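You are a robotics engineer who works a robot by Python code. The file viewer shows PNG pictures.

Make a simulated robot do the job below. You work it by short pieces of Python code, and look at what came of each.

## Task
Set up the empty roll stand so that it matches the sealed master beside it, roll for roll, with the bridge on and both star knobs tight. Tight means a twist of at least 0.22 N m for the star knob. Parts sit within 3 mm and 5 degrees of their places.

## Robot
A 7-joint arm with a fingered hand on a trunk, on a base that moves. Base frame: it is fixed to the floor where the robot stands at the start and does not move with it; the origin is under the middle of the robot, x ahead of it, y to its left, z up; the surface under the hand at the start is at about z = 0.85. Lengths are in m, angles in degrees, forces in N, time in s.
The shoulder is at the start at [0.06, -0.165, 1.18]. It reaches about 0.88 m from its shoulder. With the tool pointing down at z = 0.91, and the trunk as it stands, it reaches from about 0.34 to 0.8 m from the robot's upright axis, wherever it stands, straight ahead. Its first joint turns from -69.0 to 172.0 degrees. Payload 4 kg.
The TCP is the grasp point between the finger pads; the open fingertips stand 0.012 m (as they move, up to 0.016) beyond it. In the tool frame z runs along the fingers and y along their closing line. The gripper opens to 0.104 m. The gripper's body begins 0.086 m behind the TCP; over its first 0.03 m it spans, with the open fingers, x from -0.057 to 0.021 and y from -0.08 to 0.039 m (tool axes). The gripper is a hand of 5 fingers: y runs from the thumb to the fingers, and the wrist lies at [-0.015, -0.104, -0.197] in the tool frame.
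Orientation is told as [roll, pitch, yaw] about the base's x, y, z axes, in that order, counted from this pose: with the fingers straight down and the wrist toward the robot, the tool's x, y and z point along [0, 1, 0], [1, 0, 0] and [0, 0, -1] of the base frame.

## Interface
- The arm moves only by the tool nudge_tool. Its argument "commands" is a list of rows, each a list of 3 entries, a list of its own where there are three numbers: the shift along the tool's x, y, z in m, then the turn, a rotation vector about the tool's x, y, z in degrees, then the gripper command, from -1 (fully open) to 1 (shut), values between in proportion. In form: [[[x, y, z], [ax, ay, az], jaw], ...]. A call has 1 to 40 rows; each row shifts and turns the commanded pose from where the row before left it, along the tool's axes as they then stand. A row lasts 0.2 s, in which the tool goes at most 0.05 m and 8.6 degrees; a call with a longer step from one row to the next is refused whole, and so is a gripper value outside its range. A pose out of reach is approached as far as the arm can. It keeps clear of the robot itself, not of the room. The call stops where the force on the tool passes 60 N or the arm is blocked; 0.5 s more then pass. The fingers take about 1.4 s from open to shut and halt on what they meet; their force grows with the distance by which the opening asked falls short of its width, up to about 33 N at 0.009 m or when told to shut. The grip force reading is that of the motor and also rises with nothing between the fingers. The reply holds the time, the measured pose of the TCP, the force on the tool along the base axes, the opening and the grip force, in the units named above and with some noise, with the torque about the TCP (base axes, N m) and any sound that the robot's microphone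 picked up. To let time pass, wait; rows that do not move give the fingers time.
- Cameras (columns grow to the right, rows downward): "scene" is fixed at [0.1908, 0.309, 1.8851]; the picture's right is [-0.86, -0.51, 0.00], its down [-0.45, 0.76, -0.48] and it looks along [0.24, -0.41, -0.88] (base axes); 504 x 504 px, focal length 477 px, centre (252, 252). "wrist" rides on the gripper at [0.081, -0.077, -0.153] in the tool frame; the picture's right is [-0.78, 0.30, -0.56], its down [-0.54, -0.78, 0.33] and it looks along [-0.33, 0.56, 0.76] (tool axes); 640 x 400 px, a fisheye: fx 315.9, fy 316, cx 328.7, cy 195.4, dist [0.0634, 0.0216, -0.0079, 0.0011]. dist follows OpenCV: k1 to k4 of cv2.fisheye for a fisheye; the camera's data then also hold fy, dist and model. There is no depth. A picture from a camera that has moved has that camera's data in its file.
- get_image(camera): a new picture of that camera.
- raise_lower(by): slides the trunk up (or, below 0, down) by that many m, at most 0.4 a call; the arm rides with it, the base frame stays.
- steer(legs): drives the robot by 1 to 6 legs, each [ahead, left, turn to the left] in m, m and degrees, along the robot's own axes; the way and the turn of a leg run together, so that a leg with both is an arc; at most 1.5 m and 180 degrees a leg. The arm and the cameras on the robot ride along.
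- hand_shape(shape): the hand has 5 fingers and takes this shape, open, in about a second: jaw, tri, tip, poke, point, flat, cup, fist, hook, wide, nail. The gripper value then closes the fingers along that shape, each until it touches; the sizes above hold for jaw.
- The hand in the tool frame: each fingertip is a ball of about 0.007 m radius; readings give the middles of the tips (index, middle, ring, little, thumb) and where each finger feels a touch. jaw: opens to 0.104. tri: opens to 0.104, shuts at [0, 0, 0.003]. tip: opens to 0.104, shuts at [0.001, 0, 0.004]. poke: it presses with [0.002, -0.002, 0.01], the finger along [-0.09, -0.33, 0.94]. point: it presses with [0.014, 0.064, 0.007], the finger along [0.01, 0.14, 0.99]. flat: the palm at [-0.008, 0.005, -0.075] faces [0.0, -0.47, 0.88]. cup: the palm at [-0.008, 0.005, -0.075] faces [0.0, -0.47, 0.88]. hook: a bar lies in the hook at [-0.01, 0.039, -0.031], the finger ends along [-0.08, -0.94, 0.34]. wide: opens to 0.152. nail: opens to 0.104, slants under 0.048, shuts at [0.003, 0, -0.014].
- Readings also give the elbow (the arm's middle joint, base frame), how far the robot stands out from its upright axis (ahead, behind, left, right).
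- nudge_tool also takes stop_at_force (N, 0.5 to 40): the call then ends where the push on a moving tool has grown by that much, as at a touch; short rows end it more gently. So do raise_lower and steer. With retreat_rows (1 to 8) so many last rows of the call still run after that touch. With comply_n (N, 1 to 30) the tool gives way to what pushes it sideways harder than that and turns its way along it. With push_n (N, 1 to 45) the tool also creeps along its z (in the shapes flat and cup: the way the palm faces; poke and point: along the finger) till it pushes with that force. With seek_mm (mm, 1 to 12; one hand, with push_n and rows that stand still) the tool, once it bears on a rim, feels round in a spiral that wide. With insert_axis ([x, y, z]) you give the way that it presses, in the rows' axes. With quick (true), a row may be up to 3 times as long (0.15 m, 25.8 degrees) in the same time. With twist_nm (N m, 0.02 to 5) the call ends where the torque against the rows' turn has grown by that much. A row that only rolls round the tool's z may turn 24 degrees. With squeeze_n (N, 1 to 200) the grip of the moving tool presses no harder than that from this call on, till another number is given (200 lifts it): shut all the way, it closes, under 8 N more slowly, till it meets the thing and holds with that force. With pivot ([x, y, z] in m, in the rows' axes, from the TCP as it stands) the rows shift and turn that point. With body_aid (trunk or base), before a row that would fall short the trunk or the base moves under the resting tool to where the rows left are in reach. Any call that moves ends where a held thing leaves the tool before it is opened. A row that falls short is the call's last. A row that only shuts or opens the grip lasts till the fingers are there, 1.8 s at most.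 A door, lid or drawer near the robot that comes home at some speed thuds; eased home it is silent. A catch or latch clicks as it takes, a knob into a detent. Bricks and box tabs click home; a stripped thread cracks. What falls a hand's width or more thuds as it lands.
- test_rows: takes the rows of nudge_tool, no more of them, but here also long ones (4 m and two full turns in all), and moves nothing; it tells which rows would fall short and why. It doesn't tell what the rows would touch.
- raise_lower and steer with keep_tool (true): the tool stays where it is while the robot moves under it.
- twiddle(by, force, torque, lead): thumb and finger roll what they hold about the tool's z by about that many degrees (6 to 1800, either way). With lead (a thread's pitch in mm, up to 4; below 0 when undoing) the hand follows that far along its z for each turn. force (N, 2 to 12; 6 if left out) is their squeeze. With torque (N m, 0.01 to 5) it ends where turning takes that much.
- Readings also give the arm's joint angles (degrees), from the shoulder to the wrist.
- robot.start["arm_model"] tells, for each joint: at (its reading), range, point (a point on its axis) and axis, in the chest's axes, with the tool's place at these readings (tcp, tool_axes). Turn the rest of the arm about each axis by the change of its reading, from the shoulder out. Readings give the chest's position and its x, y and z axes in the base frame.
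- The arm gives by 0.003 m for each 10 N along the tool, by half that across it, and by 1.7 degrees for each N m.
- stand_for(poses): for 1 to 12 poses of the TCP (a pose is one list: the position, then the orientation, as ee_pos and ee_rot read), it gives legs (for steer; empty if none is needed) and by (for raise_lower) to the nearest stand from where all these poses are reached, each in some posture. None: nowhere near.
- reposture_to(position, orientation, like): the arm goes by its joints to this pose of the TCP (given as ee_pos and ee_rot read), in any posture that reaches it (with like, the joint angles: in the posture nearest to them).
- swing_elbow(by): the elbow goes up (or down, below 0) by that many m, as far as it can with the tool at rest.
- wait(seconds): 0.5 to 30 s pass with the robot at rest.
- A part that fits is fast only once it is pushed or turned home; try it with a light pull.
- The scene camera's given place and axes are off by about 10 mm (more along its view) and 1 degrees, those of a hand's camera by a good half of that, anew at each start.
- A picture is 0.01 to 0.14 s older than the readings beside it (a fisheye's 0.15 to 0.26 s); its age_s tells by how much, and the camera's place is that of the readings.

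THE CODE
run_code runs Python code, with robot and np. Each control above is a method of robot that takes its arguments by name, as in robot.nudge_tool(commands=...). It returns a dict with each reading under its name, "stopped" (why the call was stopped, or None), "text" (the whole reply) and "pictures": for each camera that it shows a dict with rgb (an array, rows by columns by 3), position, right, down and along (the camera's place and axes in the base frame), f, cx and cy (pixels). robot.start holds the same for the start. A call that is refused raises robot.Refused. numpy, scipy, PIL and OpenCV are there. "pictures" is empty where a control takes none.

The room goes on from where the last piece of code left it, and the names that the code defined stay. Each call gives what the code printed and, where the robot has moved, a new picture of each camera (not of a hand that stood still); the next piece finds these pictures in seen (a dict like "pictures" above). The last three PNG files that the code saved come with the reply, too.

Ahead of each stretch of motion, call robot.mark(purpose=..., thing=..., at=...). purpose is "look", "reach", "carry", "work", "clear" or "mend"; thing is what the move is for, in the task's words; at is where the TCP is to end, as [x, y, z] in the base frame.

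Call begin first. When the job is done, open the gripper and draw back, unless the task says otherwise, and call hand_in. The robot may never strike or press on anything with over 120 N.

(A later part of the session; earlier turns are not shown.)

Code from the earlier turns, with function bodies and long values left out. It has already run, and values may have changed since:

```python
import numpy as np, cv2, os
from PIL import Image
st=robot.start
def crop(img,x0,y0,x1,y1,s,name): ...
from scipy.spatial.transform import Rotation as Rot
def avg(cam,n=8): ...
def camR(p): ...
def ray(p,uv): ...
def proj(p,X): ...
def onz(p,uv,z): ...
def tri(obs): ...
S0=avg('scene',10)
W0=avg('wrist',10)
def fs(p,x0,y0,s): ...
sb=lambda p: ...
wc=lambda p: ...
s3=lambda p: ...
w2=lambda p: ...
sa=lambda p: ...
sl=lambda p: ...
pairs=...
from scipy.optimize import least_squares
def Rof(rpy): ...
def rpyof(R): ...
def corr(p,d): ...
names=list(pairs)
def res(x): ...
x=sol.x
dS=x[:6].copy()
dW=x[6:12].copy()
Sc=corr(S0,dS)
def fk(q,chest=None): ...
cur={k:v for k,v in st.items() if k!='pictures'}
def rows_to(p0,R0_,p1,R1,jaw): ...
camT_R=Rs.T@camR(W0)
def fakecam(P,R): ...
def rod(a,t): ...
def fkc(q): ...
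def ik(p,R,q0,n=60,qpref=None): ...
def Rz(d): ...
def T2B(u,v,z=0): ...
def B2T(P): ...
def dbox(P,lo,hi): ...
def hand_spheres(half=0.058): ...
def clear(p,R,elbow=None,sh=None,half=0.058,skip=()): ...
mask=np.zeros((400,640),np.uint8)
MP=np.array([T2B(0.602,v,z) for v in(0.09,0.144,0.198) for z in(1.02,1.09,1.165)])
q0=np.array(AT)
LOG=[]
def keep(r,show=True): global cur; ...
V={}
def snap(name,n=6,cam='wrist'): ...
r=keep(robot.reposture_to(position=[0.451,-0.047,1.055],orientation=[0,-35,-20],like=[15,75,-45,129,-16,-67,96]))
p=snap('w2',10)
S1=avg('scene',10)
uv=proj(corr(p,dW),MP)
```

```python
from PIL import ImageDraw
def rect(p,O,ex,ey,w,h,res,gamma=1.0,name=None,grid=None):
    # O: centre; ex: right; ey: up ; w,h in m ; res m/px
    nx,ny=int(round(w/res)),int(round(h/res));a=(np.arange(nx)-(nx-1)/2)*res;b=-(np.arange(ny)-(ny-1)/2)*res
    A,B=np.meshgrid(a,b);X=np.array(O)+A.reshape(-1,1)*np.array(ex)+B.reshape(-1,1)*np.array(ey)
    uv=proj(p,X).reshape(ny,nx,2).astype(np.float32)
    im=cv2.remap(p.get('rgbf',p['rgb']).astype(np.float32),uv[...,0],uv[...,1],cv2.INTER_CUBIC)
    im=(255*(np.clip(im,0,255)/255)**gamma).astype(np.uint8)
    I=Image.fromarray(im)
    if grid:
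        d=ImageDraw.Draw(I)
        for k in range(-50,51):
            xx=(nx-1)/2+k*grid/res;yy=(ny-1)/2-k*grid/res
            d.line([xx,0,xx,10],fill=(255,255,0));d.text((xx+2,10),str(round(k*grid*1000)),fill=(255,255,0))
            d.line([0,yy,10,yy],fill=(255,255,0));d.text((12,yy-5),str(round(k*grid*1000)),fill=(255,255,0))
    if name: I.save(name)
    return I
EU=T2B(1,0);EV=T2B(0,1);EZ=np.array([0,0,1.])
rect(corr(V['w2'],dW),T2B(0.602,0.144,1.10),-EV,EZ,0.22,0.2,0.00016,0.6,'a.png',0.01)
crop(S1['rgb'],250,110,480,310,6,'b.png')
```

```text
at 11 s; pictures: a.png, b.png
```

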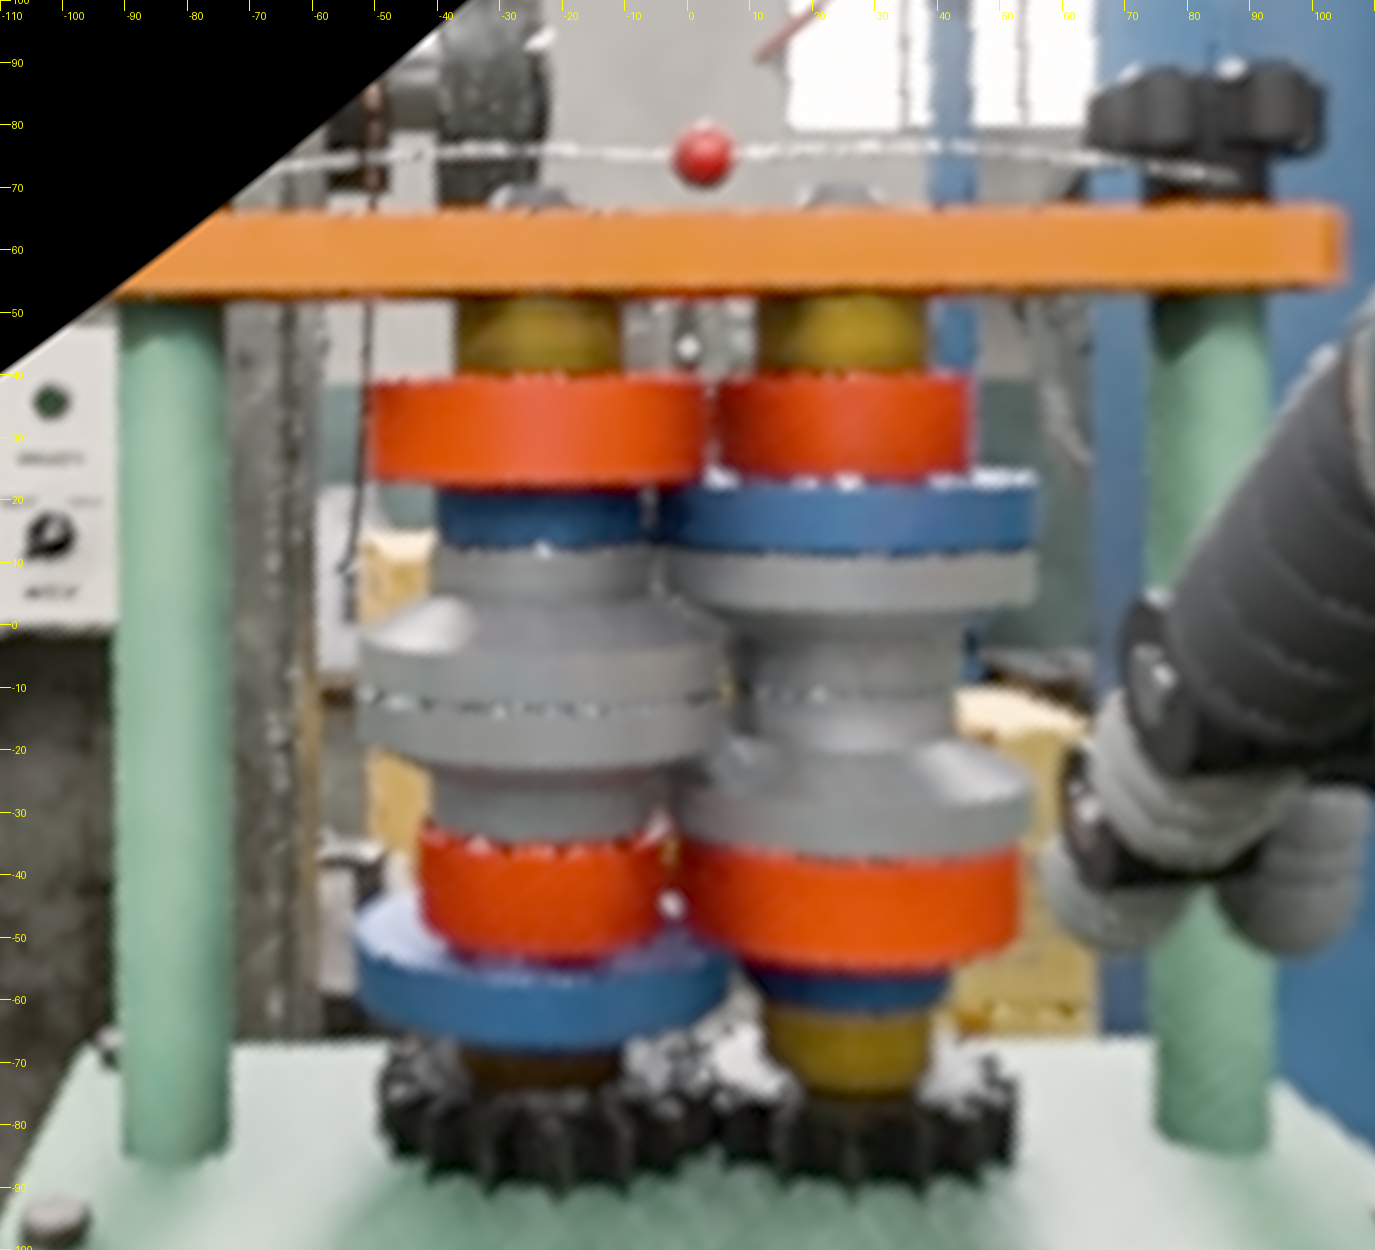

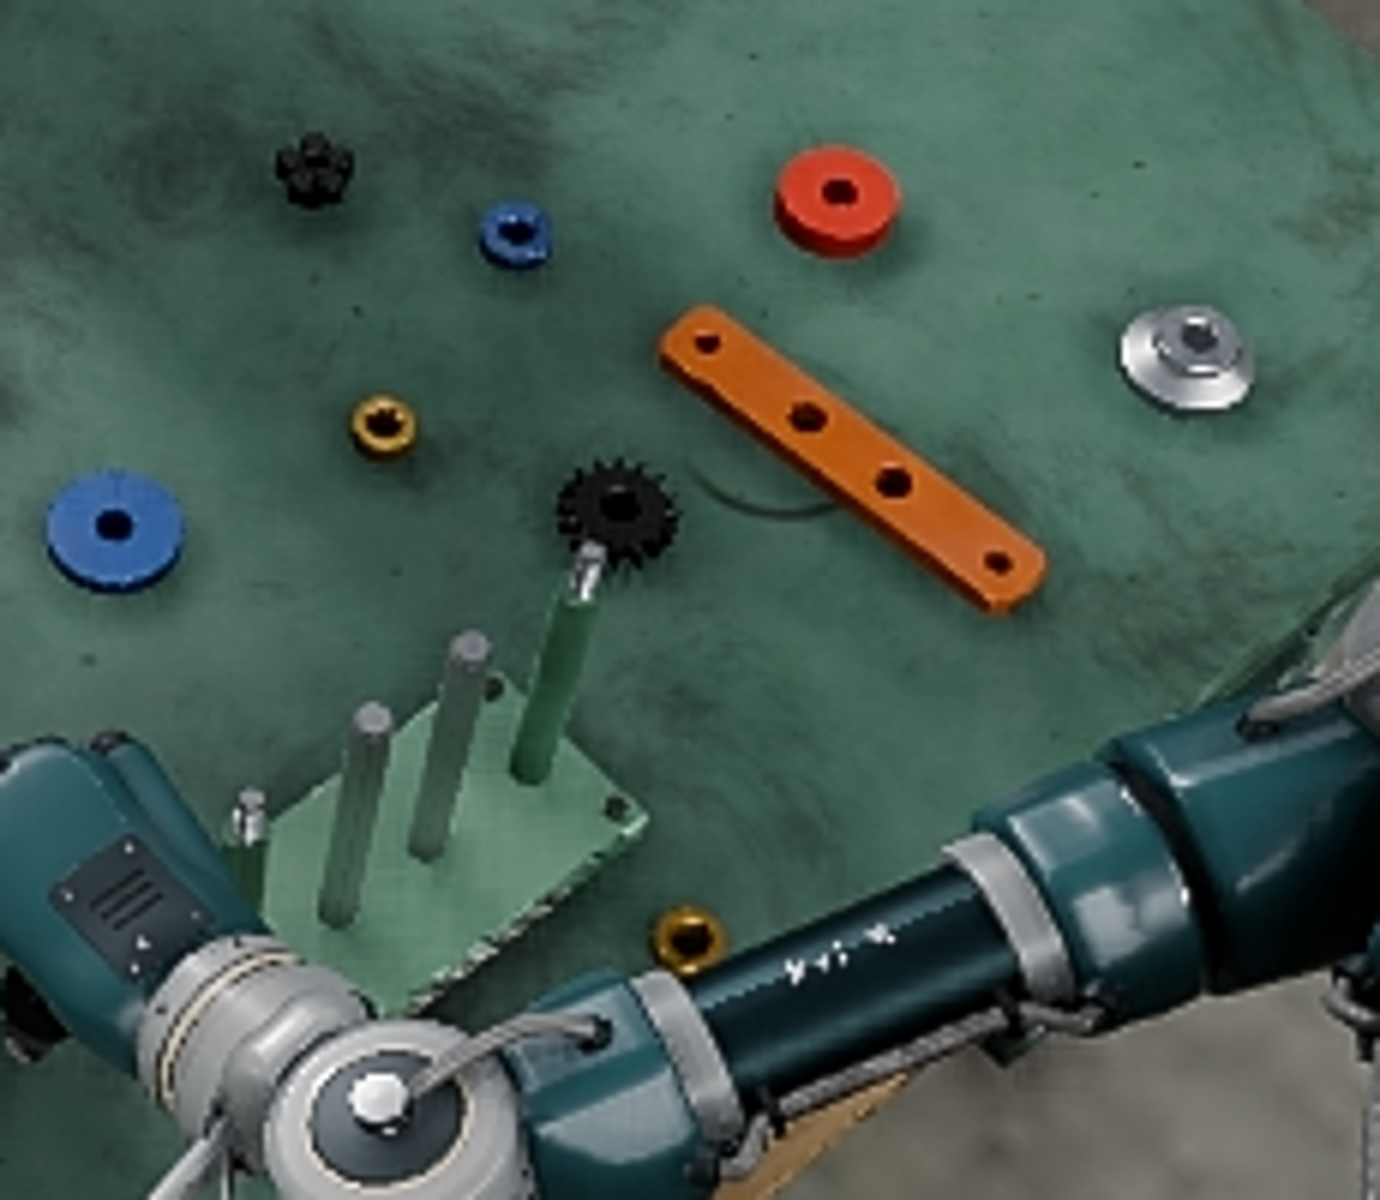

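```python
for i in range(3):
    p=robot.get_image(camera='wrist')['pictures']['wrist'];print(p['position'].tolist(),p['along'].tolist(),p['age_s'])
from scipy.ndimage import map_coordinates
# kind: list of circles (radius, z over bottom, which part is seen: 'all','near','far'), height
KIND={'gear':dict(h=.012,r=.027,c=[(.0068,.012,'all')]),
 'brass':dict(h=.012,r=.013,c=[(.013,.012,'far'),(.013,0,'near'),(.0068,.012,'all')]),
 'blueL':dict(h=.010,r=.030,c=[(.030,.010,'all'),(.0068,.010,'all')]),
 'blueS':dict(h=.010,r=.017,c=[(.017,.010,'all'),(.0068,.010,'all')]),
 'redL':dict(h=.016,r=.027,c=[(.027,.016,'far'),(.027,0,'near'),(.0068,.016,'all')]),
 'redS':dict(h=.016,r=.020,c=[(.020,.016,'far'),(.020,0,'near'),(.0068,.016,'all')]),
 'coneU':dict(h=.022,r=.0295,c=[(.0295,.022,'all'),(.0068,.022,'all')]),
 'coneD':dict(h=.022,r=.0295,c=[(.0295,.008,'far'),(.0295,0,'near'),(.0068,.022,'all')]),
 'knob':dict(h=.022,r=.019,c=[(.005,.022,'all')])}
ZT=0.852
PARTS={'gear1':('gear',.463,.109),'gear2':('gear',.488,-.295),'brass1':('brass',.342,.405),'brass2':('brass',.727,-.119),'brass3':('brass',.585,-.245),'brass4':('brass',.317,-.17),
'blueL1':('blueL',.532,.376),'blueL2':('blueL',.618,-.118),'blueS1':('blueS',.795,-.085),'blueS2':('blueS',.6285,-.367),'redS1':('redS',.6545,.433),'redS2':('redS',.841,.083),
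'redL1':('redL',.349,.182),'redL2':('redL',.54,-.495),'white1':('coneU',.721,.352),'white2':('coneU',.78,.196),'steel1':('coneD',.359,.295),'steel2':('coneD',.388,-.558),'knob1':('knob',.334,.088),'knob2':('knob',.712,-.313)}
POS={k:T2B(u,v,ZT) for k,(kd,u,v) in PARTS.items()}
POS['redL2']=onz(Sc,sa((839,191)),ZT+.016)[0]*[1,1,0]+[0,0,ZT];POS['steel2']=onz(Sc,sa((1198,336)),ZT+.022)[0]*[1,1,0]+[0,0,ZT]
def top(k): return POS[k]+[0,0,KIND[PARTS[k][0]]['h']]
def sheet(items,name,w=0.09,px=240,cols=6,gamma=0.7):
    # items: (cam, centre, label, [radii])
    n=len(items);rows=(n+cols-1)//cols;I=Image.new('RGB',(px*min(cols,n),px*rows))
    for i,(c,C,lab,rs) in enumerate(items):
        im=rect(c,C,-EV,EU,w,w,w/px,gamma);d=ImageDraw.Draw(im);m=(px-1)/2
        for r_ in rs:
            for a in np.arange(0,360,10): d.point([(m+r_/w*px*np.cos(np.radians(a)),m+r_/w*px*np.sin(np.radians(a)))],fill=(255,255,0))
        d.line([m-3,m,m+3,m],fill=(0,255,255));d.line([m,m-3,m,m+3],fill=(0,255,255));d.text((3,3),lab,fill=(255,255,255))
        I.paste(im,(px*(i%cols),px*(i//cols)))
    I.save(name)
S1c=corr(S1,dS);S0c=corr(S0,dS)
sheet([(S0c if k in('knob1',) else S1c,top(k),k,[KIND[PARTS[k][0]]['r']]) for k in PARTS],'a.png',cols=5)
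it=[]
for vn in V:
    c=corr(V[vn],dW)
    for k in PARTS:
        uv=proj(c,top(k))[0]
        if 8<uv[0]<632 and 8<uv[1]<392 and mask[int(uv[1]),int(uv[0])]==0: it.append((c,top(k),vn+k,[KIND[PARTS[k][0]]['r']]))
sheet(it,'b.png',px=200,cols=7)
```

```text
[0.3379, 0.0809, 1.1379] [0.7242, -0.6178, -0.3066] 0.199
[0.3379, 0.0809, 1.1379] [0.7242, -0.6178, -0.3066] 0.199
[0.3379, 0.0809, 1.1379] [0.7242, -0.6178, -0.3066] 0.199
at 11 s; pictures: a.png, b.png
```

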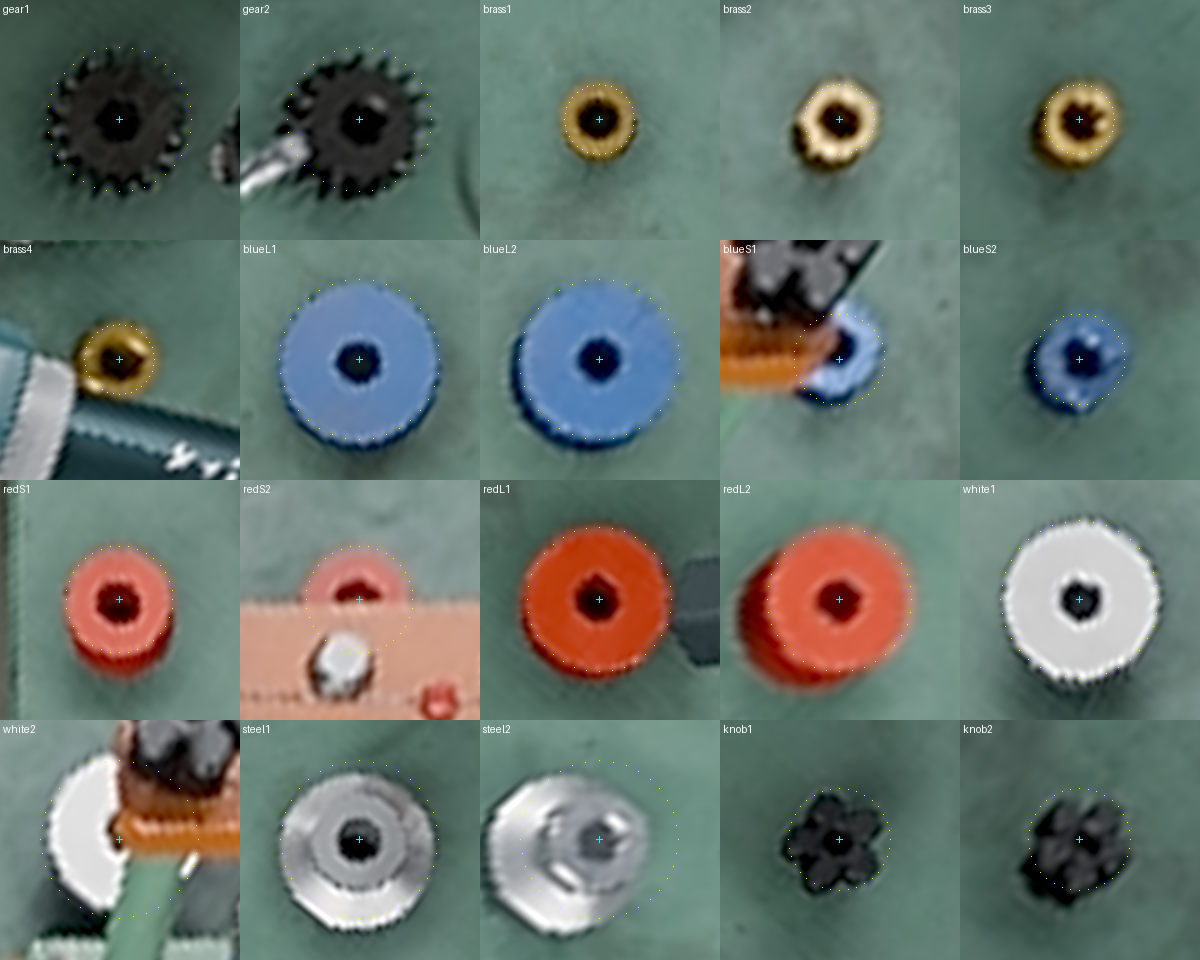

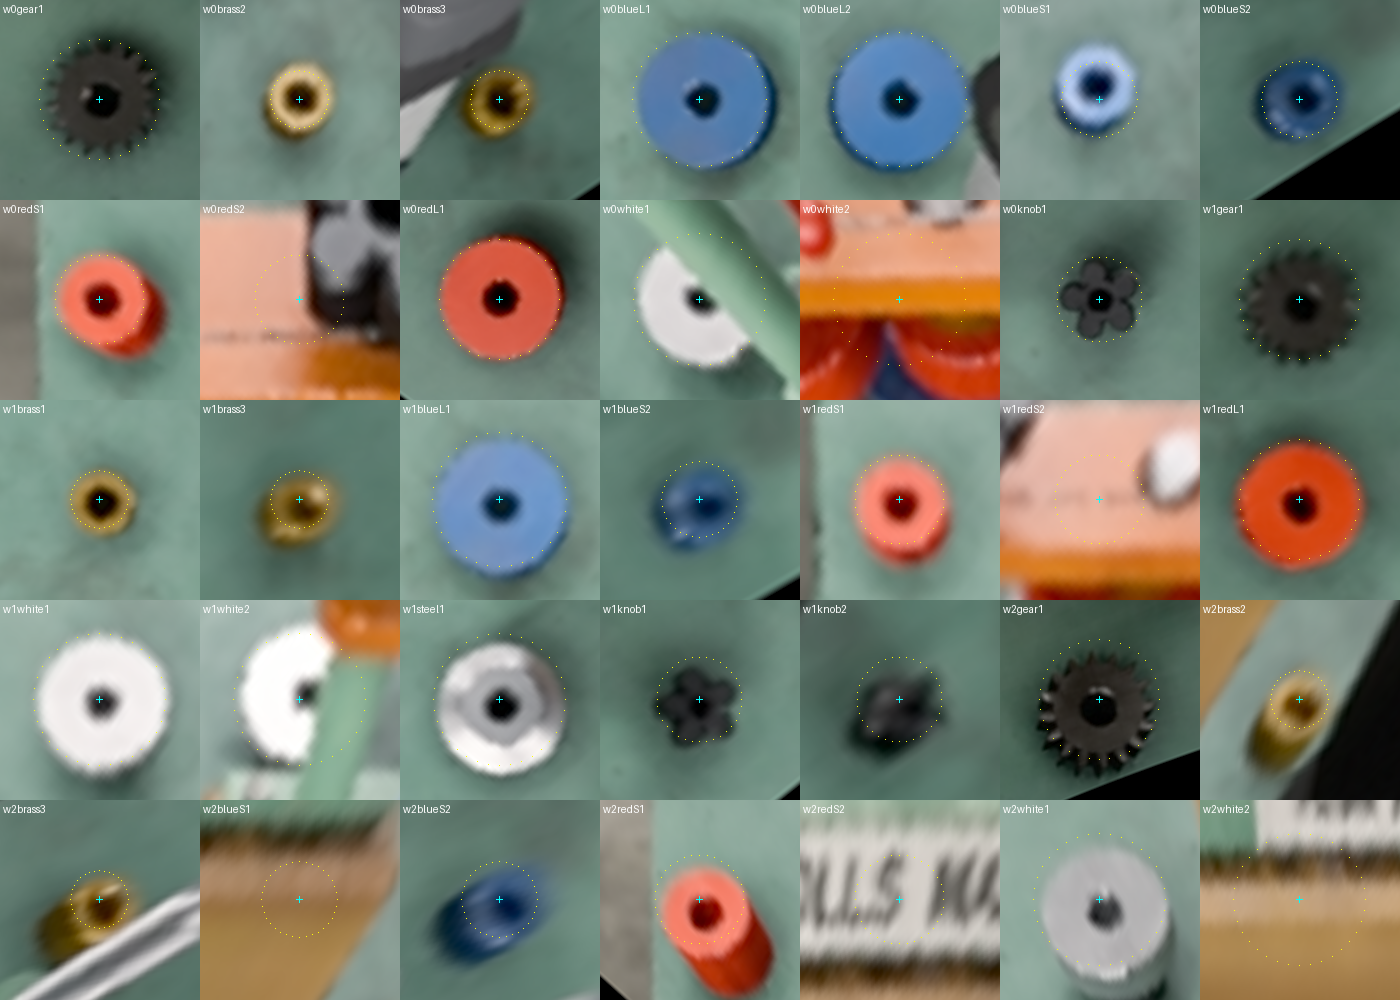

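```python
for vn,p in V.items():
    R=Rof(p['st']['ee_rot']);print(vn,R.T@(p['position']-p['st']['ee_pos']),Rot.from_matrix((R.T@camR(p)).T@camT_R).as_rotvec(degrees=True))
def sample(img,uv):
    return np.stack([map_coordinates(img[...,c],[uv[:,1],uv[:,0]],order=3,mode='nearest',prefilter=True) for c in range(3)],1)
from scipy.ndimage import spline_filter
def prep(p):
    if 'spl' not in p: p['spl']=np.stack([spline_filter(np.sqrt(np.clip(p.get('rgbf',p['rgb']).astype(float)[...,c],0,255)*128),3) for c in range(3)],2)
    return p['spl']
def samp(p,uv):
    s=prep(p);return np.stack([map_coordinates(s[...,c],[uv[:,1],uv[:,0]],order=3,mode='nearest',prefilter=False) for c in range(3)],1)
def edges(c,C,r,vis,win,n=72,axes=None,msk=None,sign=0):
    # returns image edge points near the projected circle
    ex,ey=(np.array([1.,0,0]),np.array([0,1.,0])) if axes is None else axes
    a=np.arange(n)*2*np.pi/n;D=np.cos(a)[:,None]*ex+np.sin(a)[:,None]*ey
    tc=c['position']-C;tc=(tc@ex)*ex+(tc@ey)*ey;tc/=np.linalg.norm(tc);s=D@tc
    if isinstance(vis,str): sel={'all':s<2,'far':s<0.0,'near':s>0.0}[vis]
    else: sel=vis(np.degrees(a),s)
    D=D[sel];a=a[sel]
    P=proj(c,C+r*D);T=proj(c,C+r*(np.cos(a+.01)[:,None]*ex+np.sin(a+.01)[:,None]*ey))-P;N=np.stack([T[:,1],-T[:,0]],1);N/=np.linalg.norm(N,axis=1)[:,None]
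    N*=np.sign(np.sum(N*(P-proj(c,C)),1))[:,None]
    t=np.arange(-win-.4,win+.41,.1);Q=P[:,None]+t[None,:,None]*N[:,None]
    I=samp(c,Q.reshape(-1,2)).reshape(len(P),len(t),3);dI=I[:,8:]-I[:,:-8];G=np.linalg.norm(dI,axis=2);tt=t[4:-4]
    if sign: G=G*(np.sign(dI.sum(2))==sign)
    i=G.argmax(1);g=G.max(1);ok=(i>0)&(i<len(tt)-1)&(g>4)
    E=P+tt[i][:,None]*N;H,W=c['rgb'].shape[:2];ok&=(E[:,0]>1)&(E[:,1]>1)&(E[:,0]<W-2)&(E[:,1]<H-2)
    if msk is not None: ok&=msk[np.clip(E[:,1].astype(int),0,H-1),np.clip(E[:,0].astype(int),0,W-1)]==0
    return E[ok],g[ok]
def fitpart(c,B,circles,msk=None,wins=(3,2,1.2),axes=None,freer=True,ret=False):
    ex,ey=(np.array([1.,0,0]),np.array([0,1.,0])) if axes is None else axes;ez=np.cross(ex,ey)
    B=np.array(B,float);rs=np.array([cc[0] for cc in circles]);r0=rs.copy()
    for w in wins:
        Q=[];EE=[]
        for (r,dz,vis,*sg),rr in zip(circles,rs):
            E,g=edges(c,B+dz*ez,rr,vis,w,axes=(ex,ey),msk=msk,sign=sg[0] if sg else 0);EE.append(E)
            if len(E)==0: Q.append(np.zeros((0,2)));continue
            d=ray(c,E);X=c['position']+d*(((B+dz*ez-c['position'])@ez)/(d@ez))[:,None];Q.append(np.stack([(X-B)@ex,(X-B)@ey],1))
        px=np.linalg.norm(B-c['position'])/c['f']
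        def f(x): return np.concatenate([(np.linalg.norm(q-x[:2],axis=1)-x[2+j])/(px*.3) for j,q in enumerate(Q)]+[(x[2:]-r0)/(.0003 if freer else .00002)])
        s=least_squares(f,np.r_[0,0,rs],loss='cauchy',x_scale=1e-3);B=B+s.x[0]*ex+s.x[1]*ey;rs=s.x[2:]
    res=f(s.x)[:-len(rs)]
    out=(B,rs,len(res),float(np.median(np.abs(res))*.3) if len(res) else 9)
    return out+(EE,) if ret else out
HR=.0075
KIND={'gear':dict(h=.012,r=.027,c=[(HR,.012,'all',1)]),
 'brass':dict(h=.012,r=.0135,c=[(.0135,.012,'far'),(HR,.012,'all',1)]),
 'blueL':dict(h=.010,r=.030,c=[(.030,.010,'all'),(HR,.010,'all',1)]),
 'blueS':dict(h=.010,r=.017,c=[(.017,.010,'far'),(HR,.010,'all',1)]),
 'redL':dict(h=.016,r=.027,c=[(.027,.016,'far'),(.027,0,'near'),(HR,.016,'all',1)]),
 'redS':dict(h=.016,r=.020,c=[(.020,.016,'far'),(.020,0,'near'),(HR,.016,'all',1)]),
 'coneU':dict(h=.022,r=.0295,c=[(.0295,.022,'all'),(HR,.022,'all',1)]),
 'coneD':dict(h=.022,r=.0295,c=[(.0295,.008,'far'),(.0295,0,'near'),(HR,.022,'all',1)]),
 'knob':dict(h=.022,r=.019,c=[(.005,.022,'all',1)])}
V['s']=S0;V['s1']=S1
def cam(vn): 
    prep(V[vn]);return corr(V[vn],dW if V[vn].get('model')=='fisheye' else dS)
use={'s':'gear1 gear2 brass1 brass2 brass3 brass4 blueL1 blueL2 blueS2 redS1 redL1 white1 steel1'.split(),'s1':'redL2 steel2'.split(),
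'w0':'gear1 brass2 brass3 blueL1 blueL2 blueS1 blueS2 redS1 redL1'.split(),'w1':'gear1 brass1 blueL1 redS1 redL1 white1 steel1'.split(),'w2':'gear1 brass2 redS1 white1'.split()}
OB=[]
POS['blueS1']=POS['blueS1']+EU*.005
for vn,ks in use.items():
    c=cam(vn)
    for k in ks:
        kd=KIND[PARTS[k][0]];B,rs,n,e=fitpart(c,POS[k],kd['c'],wins=(3,2,1.5,1))
        print(vn,k,(B2T(B-POS[k])*1000).round(1),(rs*1000).round(1),n,round(e,2));OB.append((vn,k,proj(c,B+[0,0,kd['h']])[0],.2))
```

```text
w0 [ 0.082  -0.0737 -0.1546] [ 0. -0.  0.]
w1 [ 0.0817 -0.0768 -0.1528] [ 0.0879  0.1517 -0.1485]
w2 [ 0.081  -0.0756 -0.1526] [-0.0304  0.0009  0.0377]
s gear1 [-0.6  0.3  0. ] [8.3] 72 0.1
s gear2 [-1.3 -0.5  0. ] [8.] 72 0.1
s brass1 [0.5 0.6 0. ] [8.  7.9] 108 0.09
s brass2 [-0.6  0.1  0. ] [7.7 7.6] 108 0.1
s brass3 [-0.8  0.4  0. ] [7.9 7.7] 108 0.2
s brass4 [-0.6 -0.2  0. ] [8.2 7.9] 108 0.21
s blueL1 [-1.2  0.4  0. ] [29.3  8. ] 144 0.17
s blueL2 [-0.4  0.3  0. ] [29.6  8. ] 144 0.11
s blueS2 [ 0.1 -0.9  0. ] [7.7 7.5] 108 0.12
s redS1 [-1.1  0.4  0. ] [20.  11.9  8.2] 138 0.11
s redL1 [0.1 0.7 0. ] [27.  26.1  8.3] 141 0.15
s white1 [-0.4 -0.4  0. ] [28.9  7.3] 144 0.1
s steel1 [-0.1  0.2  0. ] [29.  28.2  8. ] 144 0.1
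s1 redL2 [-0.4  0.5  0. ] [25.7 25.2  8. ] 140 0.12
s1 steel2 [-0.7  0.6  0. ] [29.4 22.6  7.7] 131 0.11
w0 gear1 [-0.3 -1.   0. ] [7.6] 63 0.12
w0 brass2 [ 0.7 -0.3  0. ] [6.7 6.7] 108 0.12
w0 brass3 [ 0.9 -0.4  0. ] [7.8 7.7] 104 0.25
w0 blueL1 [-0.3 -1.7  0. ] [29.9  6.9] 144 0.1
w0 blueL2 [ 0.2 -0.4  0. ] [29.7  7.4] 138 0.21
w0 blueS1 [1.6 1.7 0. ] [17.   6.3] 108 0.2
w0 blueS2 [ 0.6 -2.3  0. ] [17.1  6.3] 107 0.1
w0 redS1 [-0.3 -1.2  0. ] [20.4 17.3  7.2] 142 0.12
w0 redL1 [ 0.5 -0.3  0. ] [27.2 24.6  7.9] 138 0.09
w1 gear1 [-3.1 -0.6  0. ] [6.7] 72 0.1
w1 brass1 [-1.3 -0.6  0. ] [13.7  7.3] 108 0.16
w1 blueL1 [-2.7 -0.7  0. ] [29.4  6.5] 144 0.2
w1 redS1 [-2.3 -0.4  0. ] [20.8 12.3  6.7] 137 0.09
w1 redL1 [-2.5 -0.   0. ] [28.1 25.9  7.8] 140 0.13
w1 white1 [-1.6 -1.1  0. ] [29.6  5.8] 144 0.11
w1 steel1 [-3.1 -0.8  0. ] [29.7 28.8  5.2] 141 0.17
w2 gear1 [-4.4  0.5  0. ] [7.8] 72 0.28
w2 brass2 [-3.3 -0.2  0. ] [14.   6.9] 83 0.32
w2 redS1 [-6.1 -2.7  0. ] [20. 17.  7.] 142 0.18
w2 white1 [-5.5 -2.6  0. ] [28.5  7.1] 144 0.18
at 11 s; pictures: none, as the robot has not moved
```

```python
OB=[o for o in OB]
# extra hand-picked points
XP={}
for k in('knobL','knobR','shL','shR','scrFL','scrFR','scrBL','e_scrBL','e_scrFL','e_postLtop'):
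    XP['m_'+k]=x[16:].reshape(-1,3)[names.index(k)].copy()
    OB.append(('s','m_'+k,pairs[k][0],.5));OB.append(('w0','m_'+k,pairs[k][1],.5))
OB.append(('w2','m_scrFL',w2((363,238)),.5));OB.append(('w2','m_scrFR',w2((692,457)),.5));OB.append(('w2','m_e_postLtop',w2((857,745)),1.))
DV={}
def BA(verbose=True,sp=.0005,sr=.001):
    global dS,dW,ZT,DV
    ks=sorted({o[1] for o in OB});vs=sorted({o[0] for o in OB if V[o[0]].get('model')=='fisheye'})
    X0=np.array([top(k) if k in PARTS else XP[k] for k in ks]);ki={k:i for i,k in enumerate(ks)};vi={v:i for i,v in enumerate(vs)};nv=len(vs)
    grp={}
    for o in OB: grp.setdefault(o[0],[]).append(o)
    G={v:(np.array([ki[o[1]] for o in g]),np.array([o[2] for o in g]),np.array([o[3] for o in g])[:,None]) for v,g in grp.items()}
    pi=[ki[k] for k in ks if k in PARTS];ph=np.array([KIND[PARTS[k][0]]['h'] for k in ks if k in PARTS])
    lite={v:{k:V[v][k] for k in V[v] if k not in('rgb','rgbf','spl','st','r')} for v in G}
    def res(x):
        X=x[13+6*nv:].reshape(-1,3);dv=x[13:13+6*nv].reshape(-1,6);r=[]
        for v,(i,uv,sg) in G.items():
            c=corr(lite[v],x[6:12]+dv[vi[v]]) if v in vi else corr(lite[v],x[:6])
            r.append(((proj(c,X[i])-uv)/sg).ravel())
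        r.append((X[pi,2]-x[12]-ph)/.0007)
        r+=[x[:3]/.015,x[3:6]/.01,x[6:9]/.008,x[9:12]/.004,[(x[12]-ZPRI[0])/ZPRI[1]],(dv[:,:3]/sr).ravel(),(dv[:,3:]/sp).ravel()]
        return np.concatenate(r)
    s=least_squares(res,np.r_[dS,dW,ZT,np.concatenate([DV.get(v,np.zeros(6)) for v in vs]),X0.ravel()],loss='soft_l1',x_scale=1e-3)
    x=s.x;dS=x[:6].copy();dW=x[6:12].copy();ZT=x[12];DV={v:x[13+6*i:19+6*i] for v,i in vi.items()}
    cov=np.linalg.inv(s.jac.T@s.jac);sd=np.sqrt(np.diag(cov))
    for k,P in zip(ks,x[13+6*nv:].reshape(-1,3)):
        if k in PARTS: POS[k]=np.array([P[0],P[1],ZT])
        else: XP[k]=P.copy()
    print('cost',round(s.cost,1),'n',len(OB),'dS',np.degrees(dS[:3]).round(2),(dS[3:]*1e3).round(1),'dW',np.degrees(dW[:3]).round(2),(dW[3:]*1e3).round(1),'+-',np.degrees(sd[6:9]).round(2),(sd[9:12]*1e3).round(1),'ZT',round(ZT,4),round(sd[12],4))
    if verbose:
        for v in vs: print(v,np.degrees(DV[v][:3]).round(2),(DV[v][3:]*1e3).round(1))
ZPRI=(.85,.004)
BA()
for k in PARTS: POS[k][2]=ZT
print({k:B2T(POS[k]).round(4).tolist() for k in PARTS});print({k:B2T(XP[k]).round(4).tolist() for k in XP})
from scipy.spatial.transform import Slerp
from scipy.interpolate import PchipInterpolator
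def jawof(w): return float(np.clip(1-w/.052,-1,1))
JAW=-1.
def pose(): return np.array(cur['ee_pos']),Rof(cur['ee_rot'])
def plan(wps,p0=None,R0_=None,v=0.04,w=7.,jaw=None,blend=0.04,endv=0.012,startv=0.015):
    # wps: list of (pos,R or None); corner-rounded polyline sampled into rows
    if p0 is None: p0,R0_=pose()
    Ps=[np.array(p0)];Rs_=[R0_]
    for P,R in wps: Ps.append(np.array(P,float));Rs_.append(Rs_[-1] if R is None else R)
    Ps=np.array(Ps);RR=Rot.from_matrix(np.array(Rs_))
    seg=[max(np.linalg.norm(Ps[i+1]-Ps[i]),np.degrees((RR[i].inv()*RR[i+1]).magnitude())*v/w,1e-5) for i in range(len(wps))]
    S=np.r_[0,np.cumsum(seg)];L=S[-1];sl_=Slerp(S,RR)
    def at(s):
        P=np.array([np.interp(s,S,Ps[:,j]) for j in range(3)])
        for i in range(1,len(S)-1):
            b=min(blend,seg[i-1]/2,seg[i]/2)
            if abs(s-S[i])<b:
                t=(s-S[i]+b)/(2*b);A=Ps[i]+(Ps[i-1]-Ps[i])*b/seg[i-1];B=Ps[i]+(Ps[i+1]-Ps[i])*b/seg[i];P=(1-t)**2*A+2*t*(1-t)*Ps[i]+t*t*B
        return P,sl_(min(max(s,0),L)).as_matrix()
    n=1
    while True:
        st_=np.array([min(v,startv+i*v*.35,endv+(n-1-i)*v*.3) for i in range(n)])
        if st_.sum()>=L-1e-9: break
        n+=1
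    ss=np.cumsum(st_)*L/st_.sum();poses=[at(s) for s in ss];rows=[];pp,RRp=Ps[0],R0_
    for i,(P,R) in enumerate(poses):
        j=JAW if jaw is None else jaw
        rows.append([[float(a) for a in RRp.T@(P-pp)],[float(a) for a in Rot.from_matrix(RRp.T@R).as_rotvec(degrees=True)],float(j)]);pp,RRp=P,R
    return rows,poses
def check(wps,half=.045,skip=(),**kw):
    rows,poses=plan(wps,**kw);cl=min((clear(P,R,half=half,skip=skip) for P,R in poses),key=lambda c:c[1][0])
    t=robot.test_rows(commands=rows)['text'].split('\n')[0];print(len(rows),'rows; clear',cl,';',t);return t.startswith('every')
def go(wps,jaw=None,show=True,nk={},**kw):
    global JAW
    rows,poses=plan(wps,jaw=jaw,**kw)
    if jaw is not None: JAW=jaw
    return keep(robot.nudge_tool(commands=rows,**nk),show)
RD=Rof([0,0,-20])
check([(POS['gear1']+[0,0,0.06],RD)],jaw=jawof(.078))
```

```text
cost 15.8 n 58 dS [-0.47 -0.98 -0.62] [ -1.9  -2.7 -12.5] dW [-0.25  0.32  0.03] [-3.7  1.4  0.5] +- [0.14 0.17 0.17] [2.6 3.  2.8] ZT 0.8487 0.0023
w0 [-0.04 -0.01 -0.02] [-0.4  0.3 -0.3]
w1 [ 0.07  0.04 -0.02] [ 0.3 -0.3  0.1]
w2 [-0.02 -0.02  0.04] [0.  0.  0.1]
{'gear1': [0.4601, 0.1128, 0.8487], 'gear2': [0.4843, -0.2929, 0.8487], 'brass1': [0.34, 0.4108, 0.8487], 'brass2': [0.7257, -0.1156, 0.8487], 'brass3': [0.5832, -0.242, 0.8487], 'brass4': [0.3133, -0.1673, 0.8487], 'blueL1': [0.5299, 0.3816, 0.8487], 'blueL2': [0.6161, -0.1148, 0.8487], 'blueS1': [0.8001, -0.0796, 0.8487], 'blueS2': [0.6265, -0.3654, 0.8487], 'redS1': [0.6535, 0.4392, 0.8487], 'redS2': [0.841, 0.083, 0.8487], 'redL1': [0.3461, 0.187, 0.8487], 'redL2': [0.5471, -0.4943, 0.8487], 'white1': [0.7212, 0.3568, 0.8487], 'white2': [0.78, 0.196, 0.8487], 'steel1': [0.3558, 0.2997, 0.8487], 'steel2': [0.3844, -0.5529, 0.8487], 'knob1': [0.334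, 0.088, 0.8487], 'knob2': [0.712, -0.313, 0.8487]}
{'m_knobL': [0.5995, 0.2293, 1.1863], 'm_knobR': [0.6023, 0.0639, 1.1839], 'm_shL': [0.5994, 0.1708, 1.1681], 'm_shR': [0.6, 0.1225, 1.1675], 'm_scrFL': [0.5622, 0.2425, 1.0211], 'm_scrFR': [0.5633, 0.0508, 1.021], 'm_scrBL': [0.6363, 0.2426, 1.0213], 'm_e_scrBL': [0.4479, 0.0116, 0.8709], 'm_e_scrFL': [0.3731, 0.0087, 0.8678], 'm_e_postLtop': [0.4091, -0.0004, 1.0252]}
8 rows; clear ('block', (0.023, 'hand')) ; every row is in reach
at 11 s; pictures: scene, wrist
```

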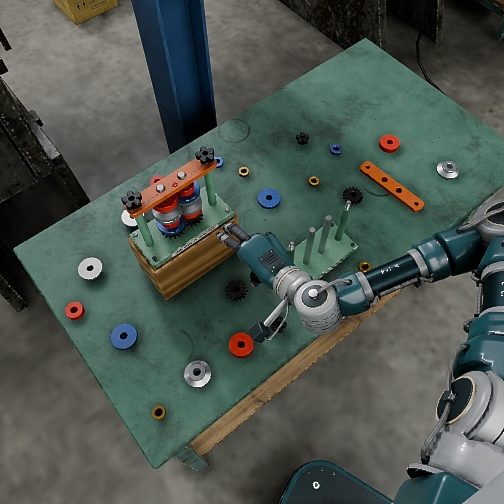

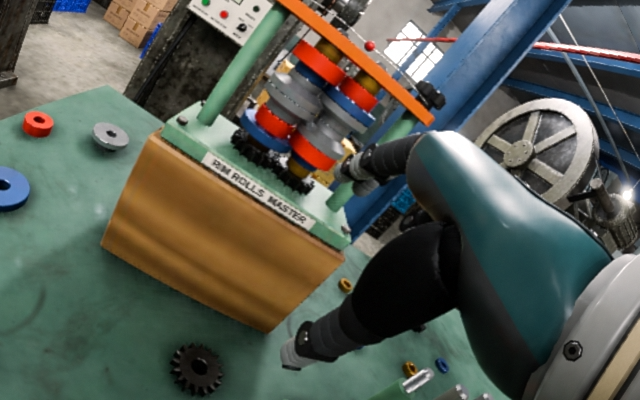

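```python
R1=Rof([0,0,-45]);P1=POS['gear1']+[0,0,0.055]
wps=[(T2B(0.445,0.113,0.97),Rof([0,-10,-38])),(P1,R1)]
if check(wps,jaw=jawof(.078)):
    robot.mark(purpose='reach',thing='gear for the left shaft',at=list(POS['gear1']+[0,0,.015]))
    r=go(wps,jaw=jawof(.078));print(r['fingertips'])
    p=snap('w3');R=Rof(cur['ee_rot']);print(P1,R.T@(p['position']-cur['ee_pos']))
    c=cam('w3');kd=KIND['gear'];B,rs,n,e=fitpart(c,POS['gear1'],kd['c'],wins=(6,3,1.5,1));print((B2T(B-POS['gear1'])*1e3).round(1),rs,n,e)
    sheet([(c,B+[0,0,.012],'gear1',[.027,rs[0]])],'a.png',px=700,gamma=.5)
    crop(p['rgb'],0,0,640,400,2,'b.png')
```

```text
9 rows; clear ('block', (0.025, 'hand')) ; every row is in reach
t 14.1 stop None pos [0.4716, -0.0543, 0.9017] rot [0.1, -0.2, -45.1] F [0.2, 0.2, 0.4] M [-0.01, -0.02, -0.02] w 0.0788 g 0.1 
   q [25.5, 53.0, -44.7, 101.7, 17.6, -80.2, 85.4] elbowT [ 0.163 -0.108  1.137] base [-0.0458, 0.2731, -0.0] chest [-0.0485, 0.2665, 1.3294]
[[0.0086, 0.0459, 0.0048], [-0.009, 0.0457, 0.0036], [-0.0253, -0.0066, -0.0548], [-0.0357, -0.0076, -0.0616], [0.0002, -0.0479, 0.0032]]
[ 0.471  -0.0513  0.9037] [ 0.0808 -0.077  -0.1529]
[ 1.9 -0.8  0. ] [0.0083] 63 0.25987156058502947
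at 14 s; pictures: scene, wrist, a.png, b.png
```

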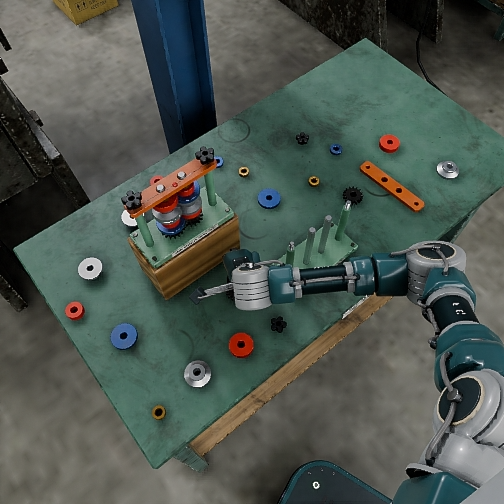

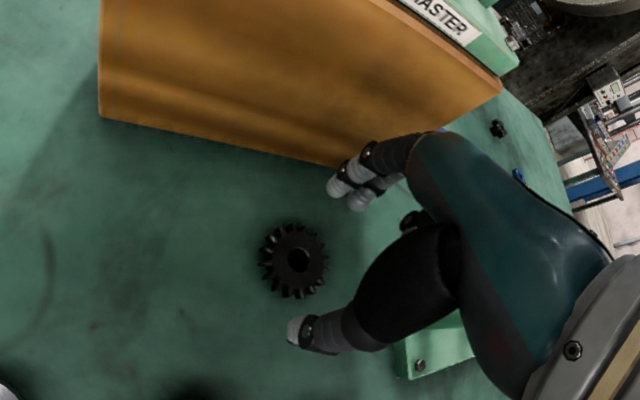

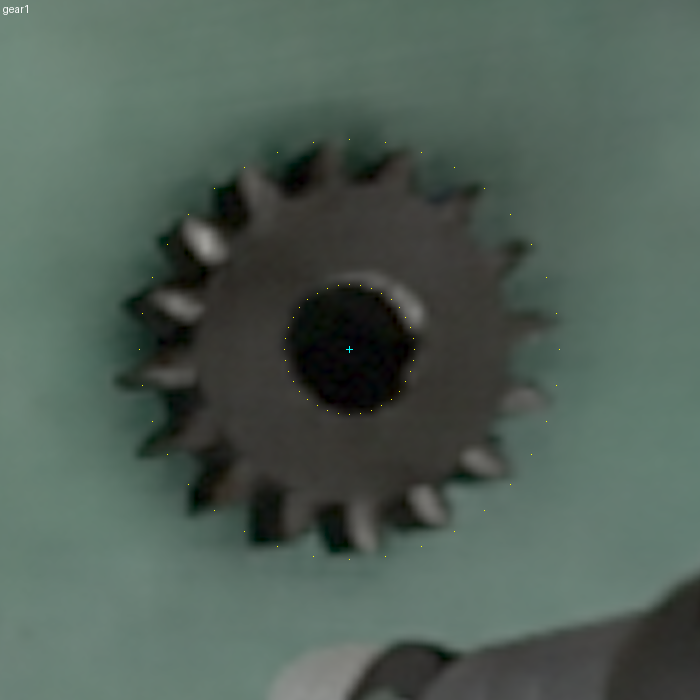

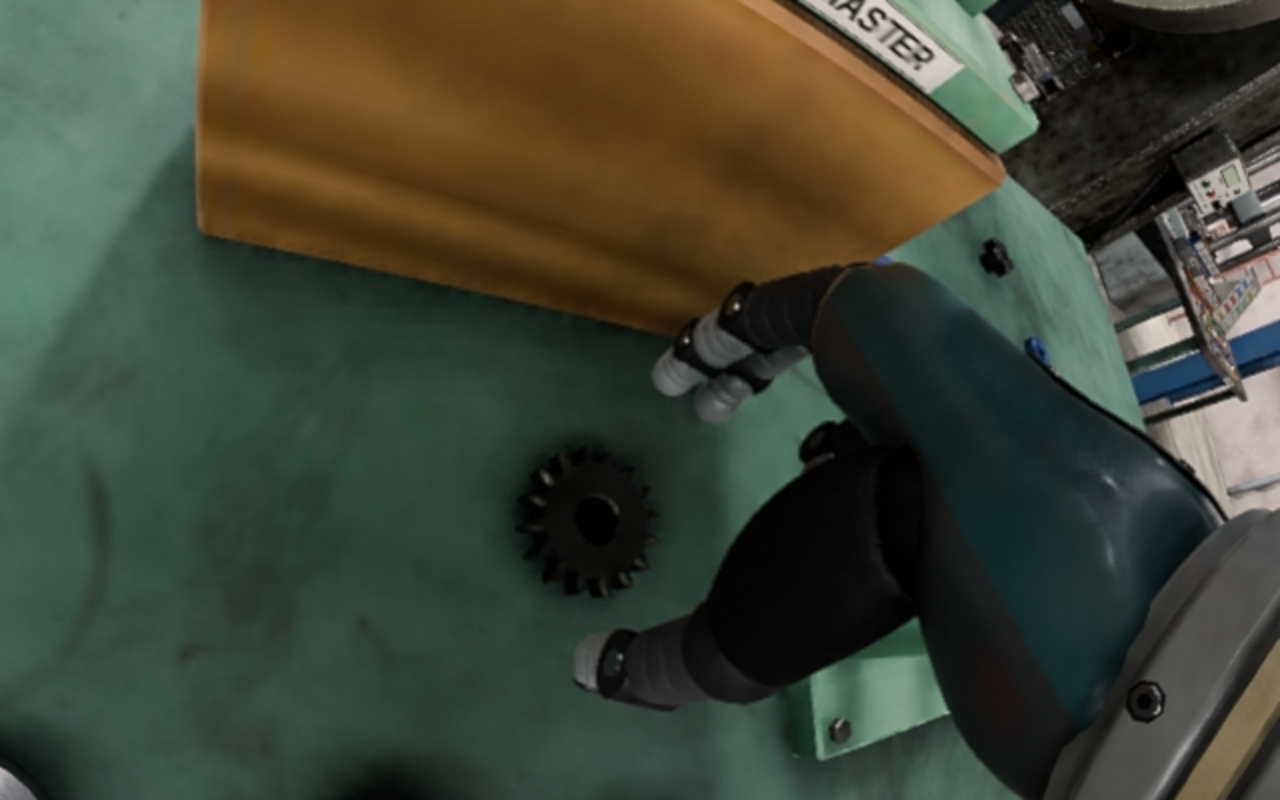

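```python
camT_p=np.array([0.0811,-0.0767,-0.1529])
def toolpose(p):
    U,_,Vt=np.linalg.svd(camR(p)@camT_R.T);R=U@Vt;return p['position']-R@camT_p,R
def overlay(vn,name,box,s,ptsT=(),ptsB=(),gamma=.6,rad=.007):
    p=V[vn];c=cam(vn);t,R=toolpose(p);x0,y0,x1,y1=box
    im=Image.fromarray((255*(np.clip(p['rgbf'],0,255)/255)**gamma).astype(np.uint8)[y0:y1,x0:x1]).resize(((x1-x0)*s,(y1-y0)*s),Image.BICUBIC);d=ImageDraw.Draw(im)
    for P in [t+R@np.array(q) for q in ptsT]:
        dd=P-c['position'];dd/=np.linalg.norm(dd);a=np.cross(dd,[0,0,1.]);a/=np.linalg.norm(a);b=np.cross(dd,a)
        for an in np.arange(0,6.28,.2):
            u=(proj(c,P+rad*(a*np.cos(an)+b*np.sin(an)))[0]-[x0,y0]+.5)*s-.5;d.ellipse([u[0]-1,u[1]-1,u[0]+1,u[1]+1],fill=(255,255,0))
    for P in ptsB:
        u=(proj(c,P)[0]-[x0,y0]+.5)*s-.5;d.ellipse([u[0]-1,u[1]-1,u[0]+1,u[1]+1],fill=(0,255,255))
    im.save(name)
OB.append(('w3','gear1',proj(c,B+[0,0,.012])[0],.5))
XP['blkFL']=T2B(.546,.256,.85);XP['blkFRt']=T2B(.546,.033,1.005)
OB+=[('w3','blkFL',w2((201,232)),.6),('w2','blkFL',w2((202,488)),.6),('s','blkFL',sb((398,1190)),.6),('w3','m_e_scrFL',w2((840,729)),.6)]
BA()
overlay('w3','a.png',(250,140,420,370),6,ptsT=cur['fingertips'])
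print(toolpose(V['w3'])[0],cur['ee_pos'])
```

```text
cost 17.1 n 63 dS [-0.47 -0.93 -0.66] [  0.2  -3.4 -12.3] dW [-0.26  0.3   0.  ] [-2.5  4.3  1. ] +- [0.14 0.16 0.17] [2.2 1.4 1.4] ZT 0.8467 0.0016
w0 [-0.05 -0.   -0.02] [-0.4  0.3 -0.2]
w1 [ 0.07  0.03 -0.01] [ 0.2 -0.4  0.1]
w2 [-0.01 -0.01  0.04] [0.2 0.1 0.2]
w3 [ 0.   -0.01  0.  ] [-0.1 -0.  -0.1]
[ 0.4712 -0.054   0.9016] [0.4716, -0.0543, 0.9017]
at 14 s; pictures: a.png
```

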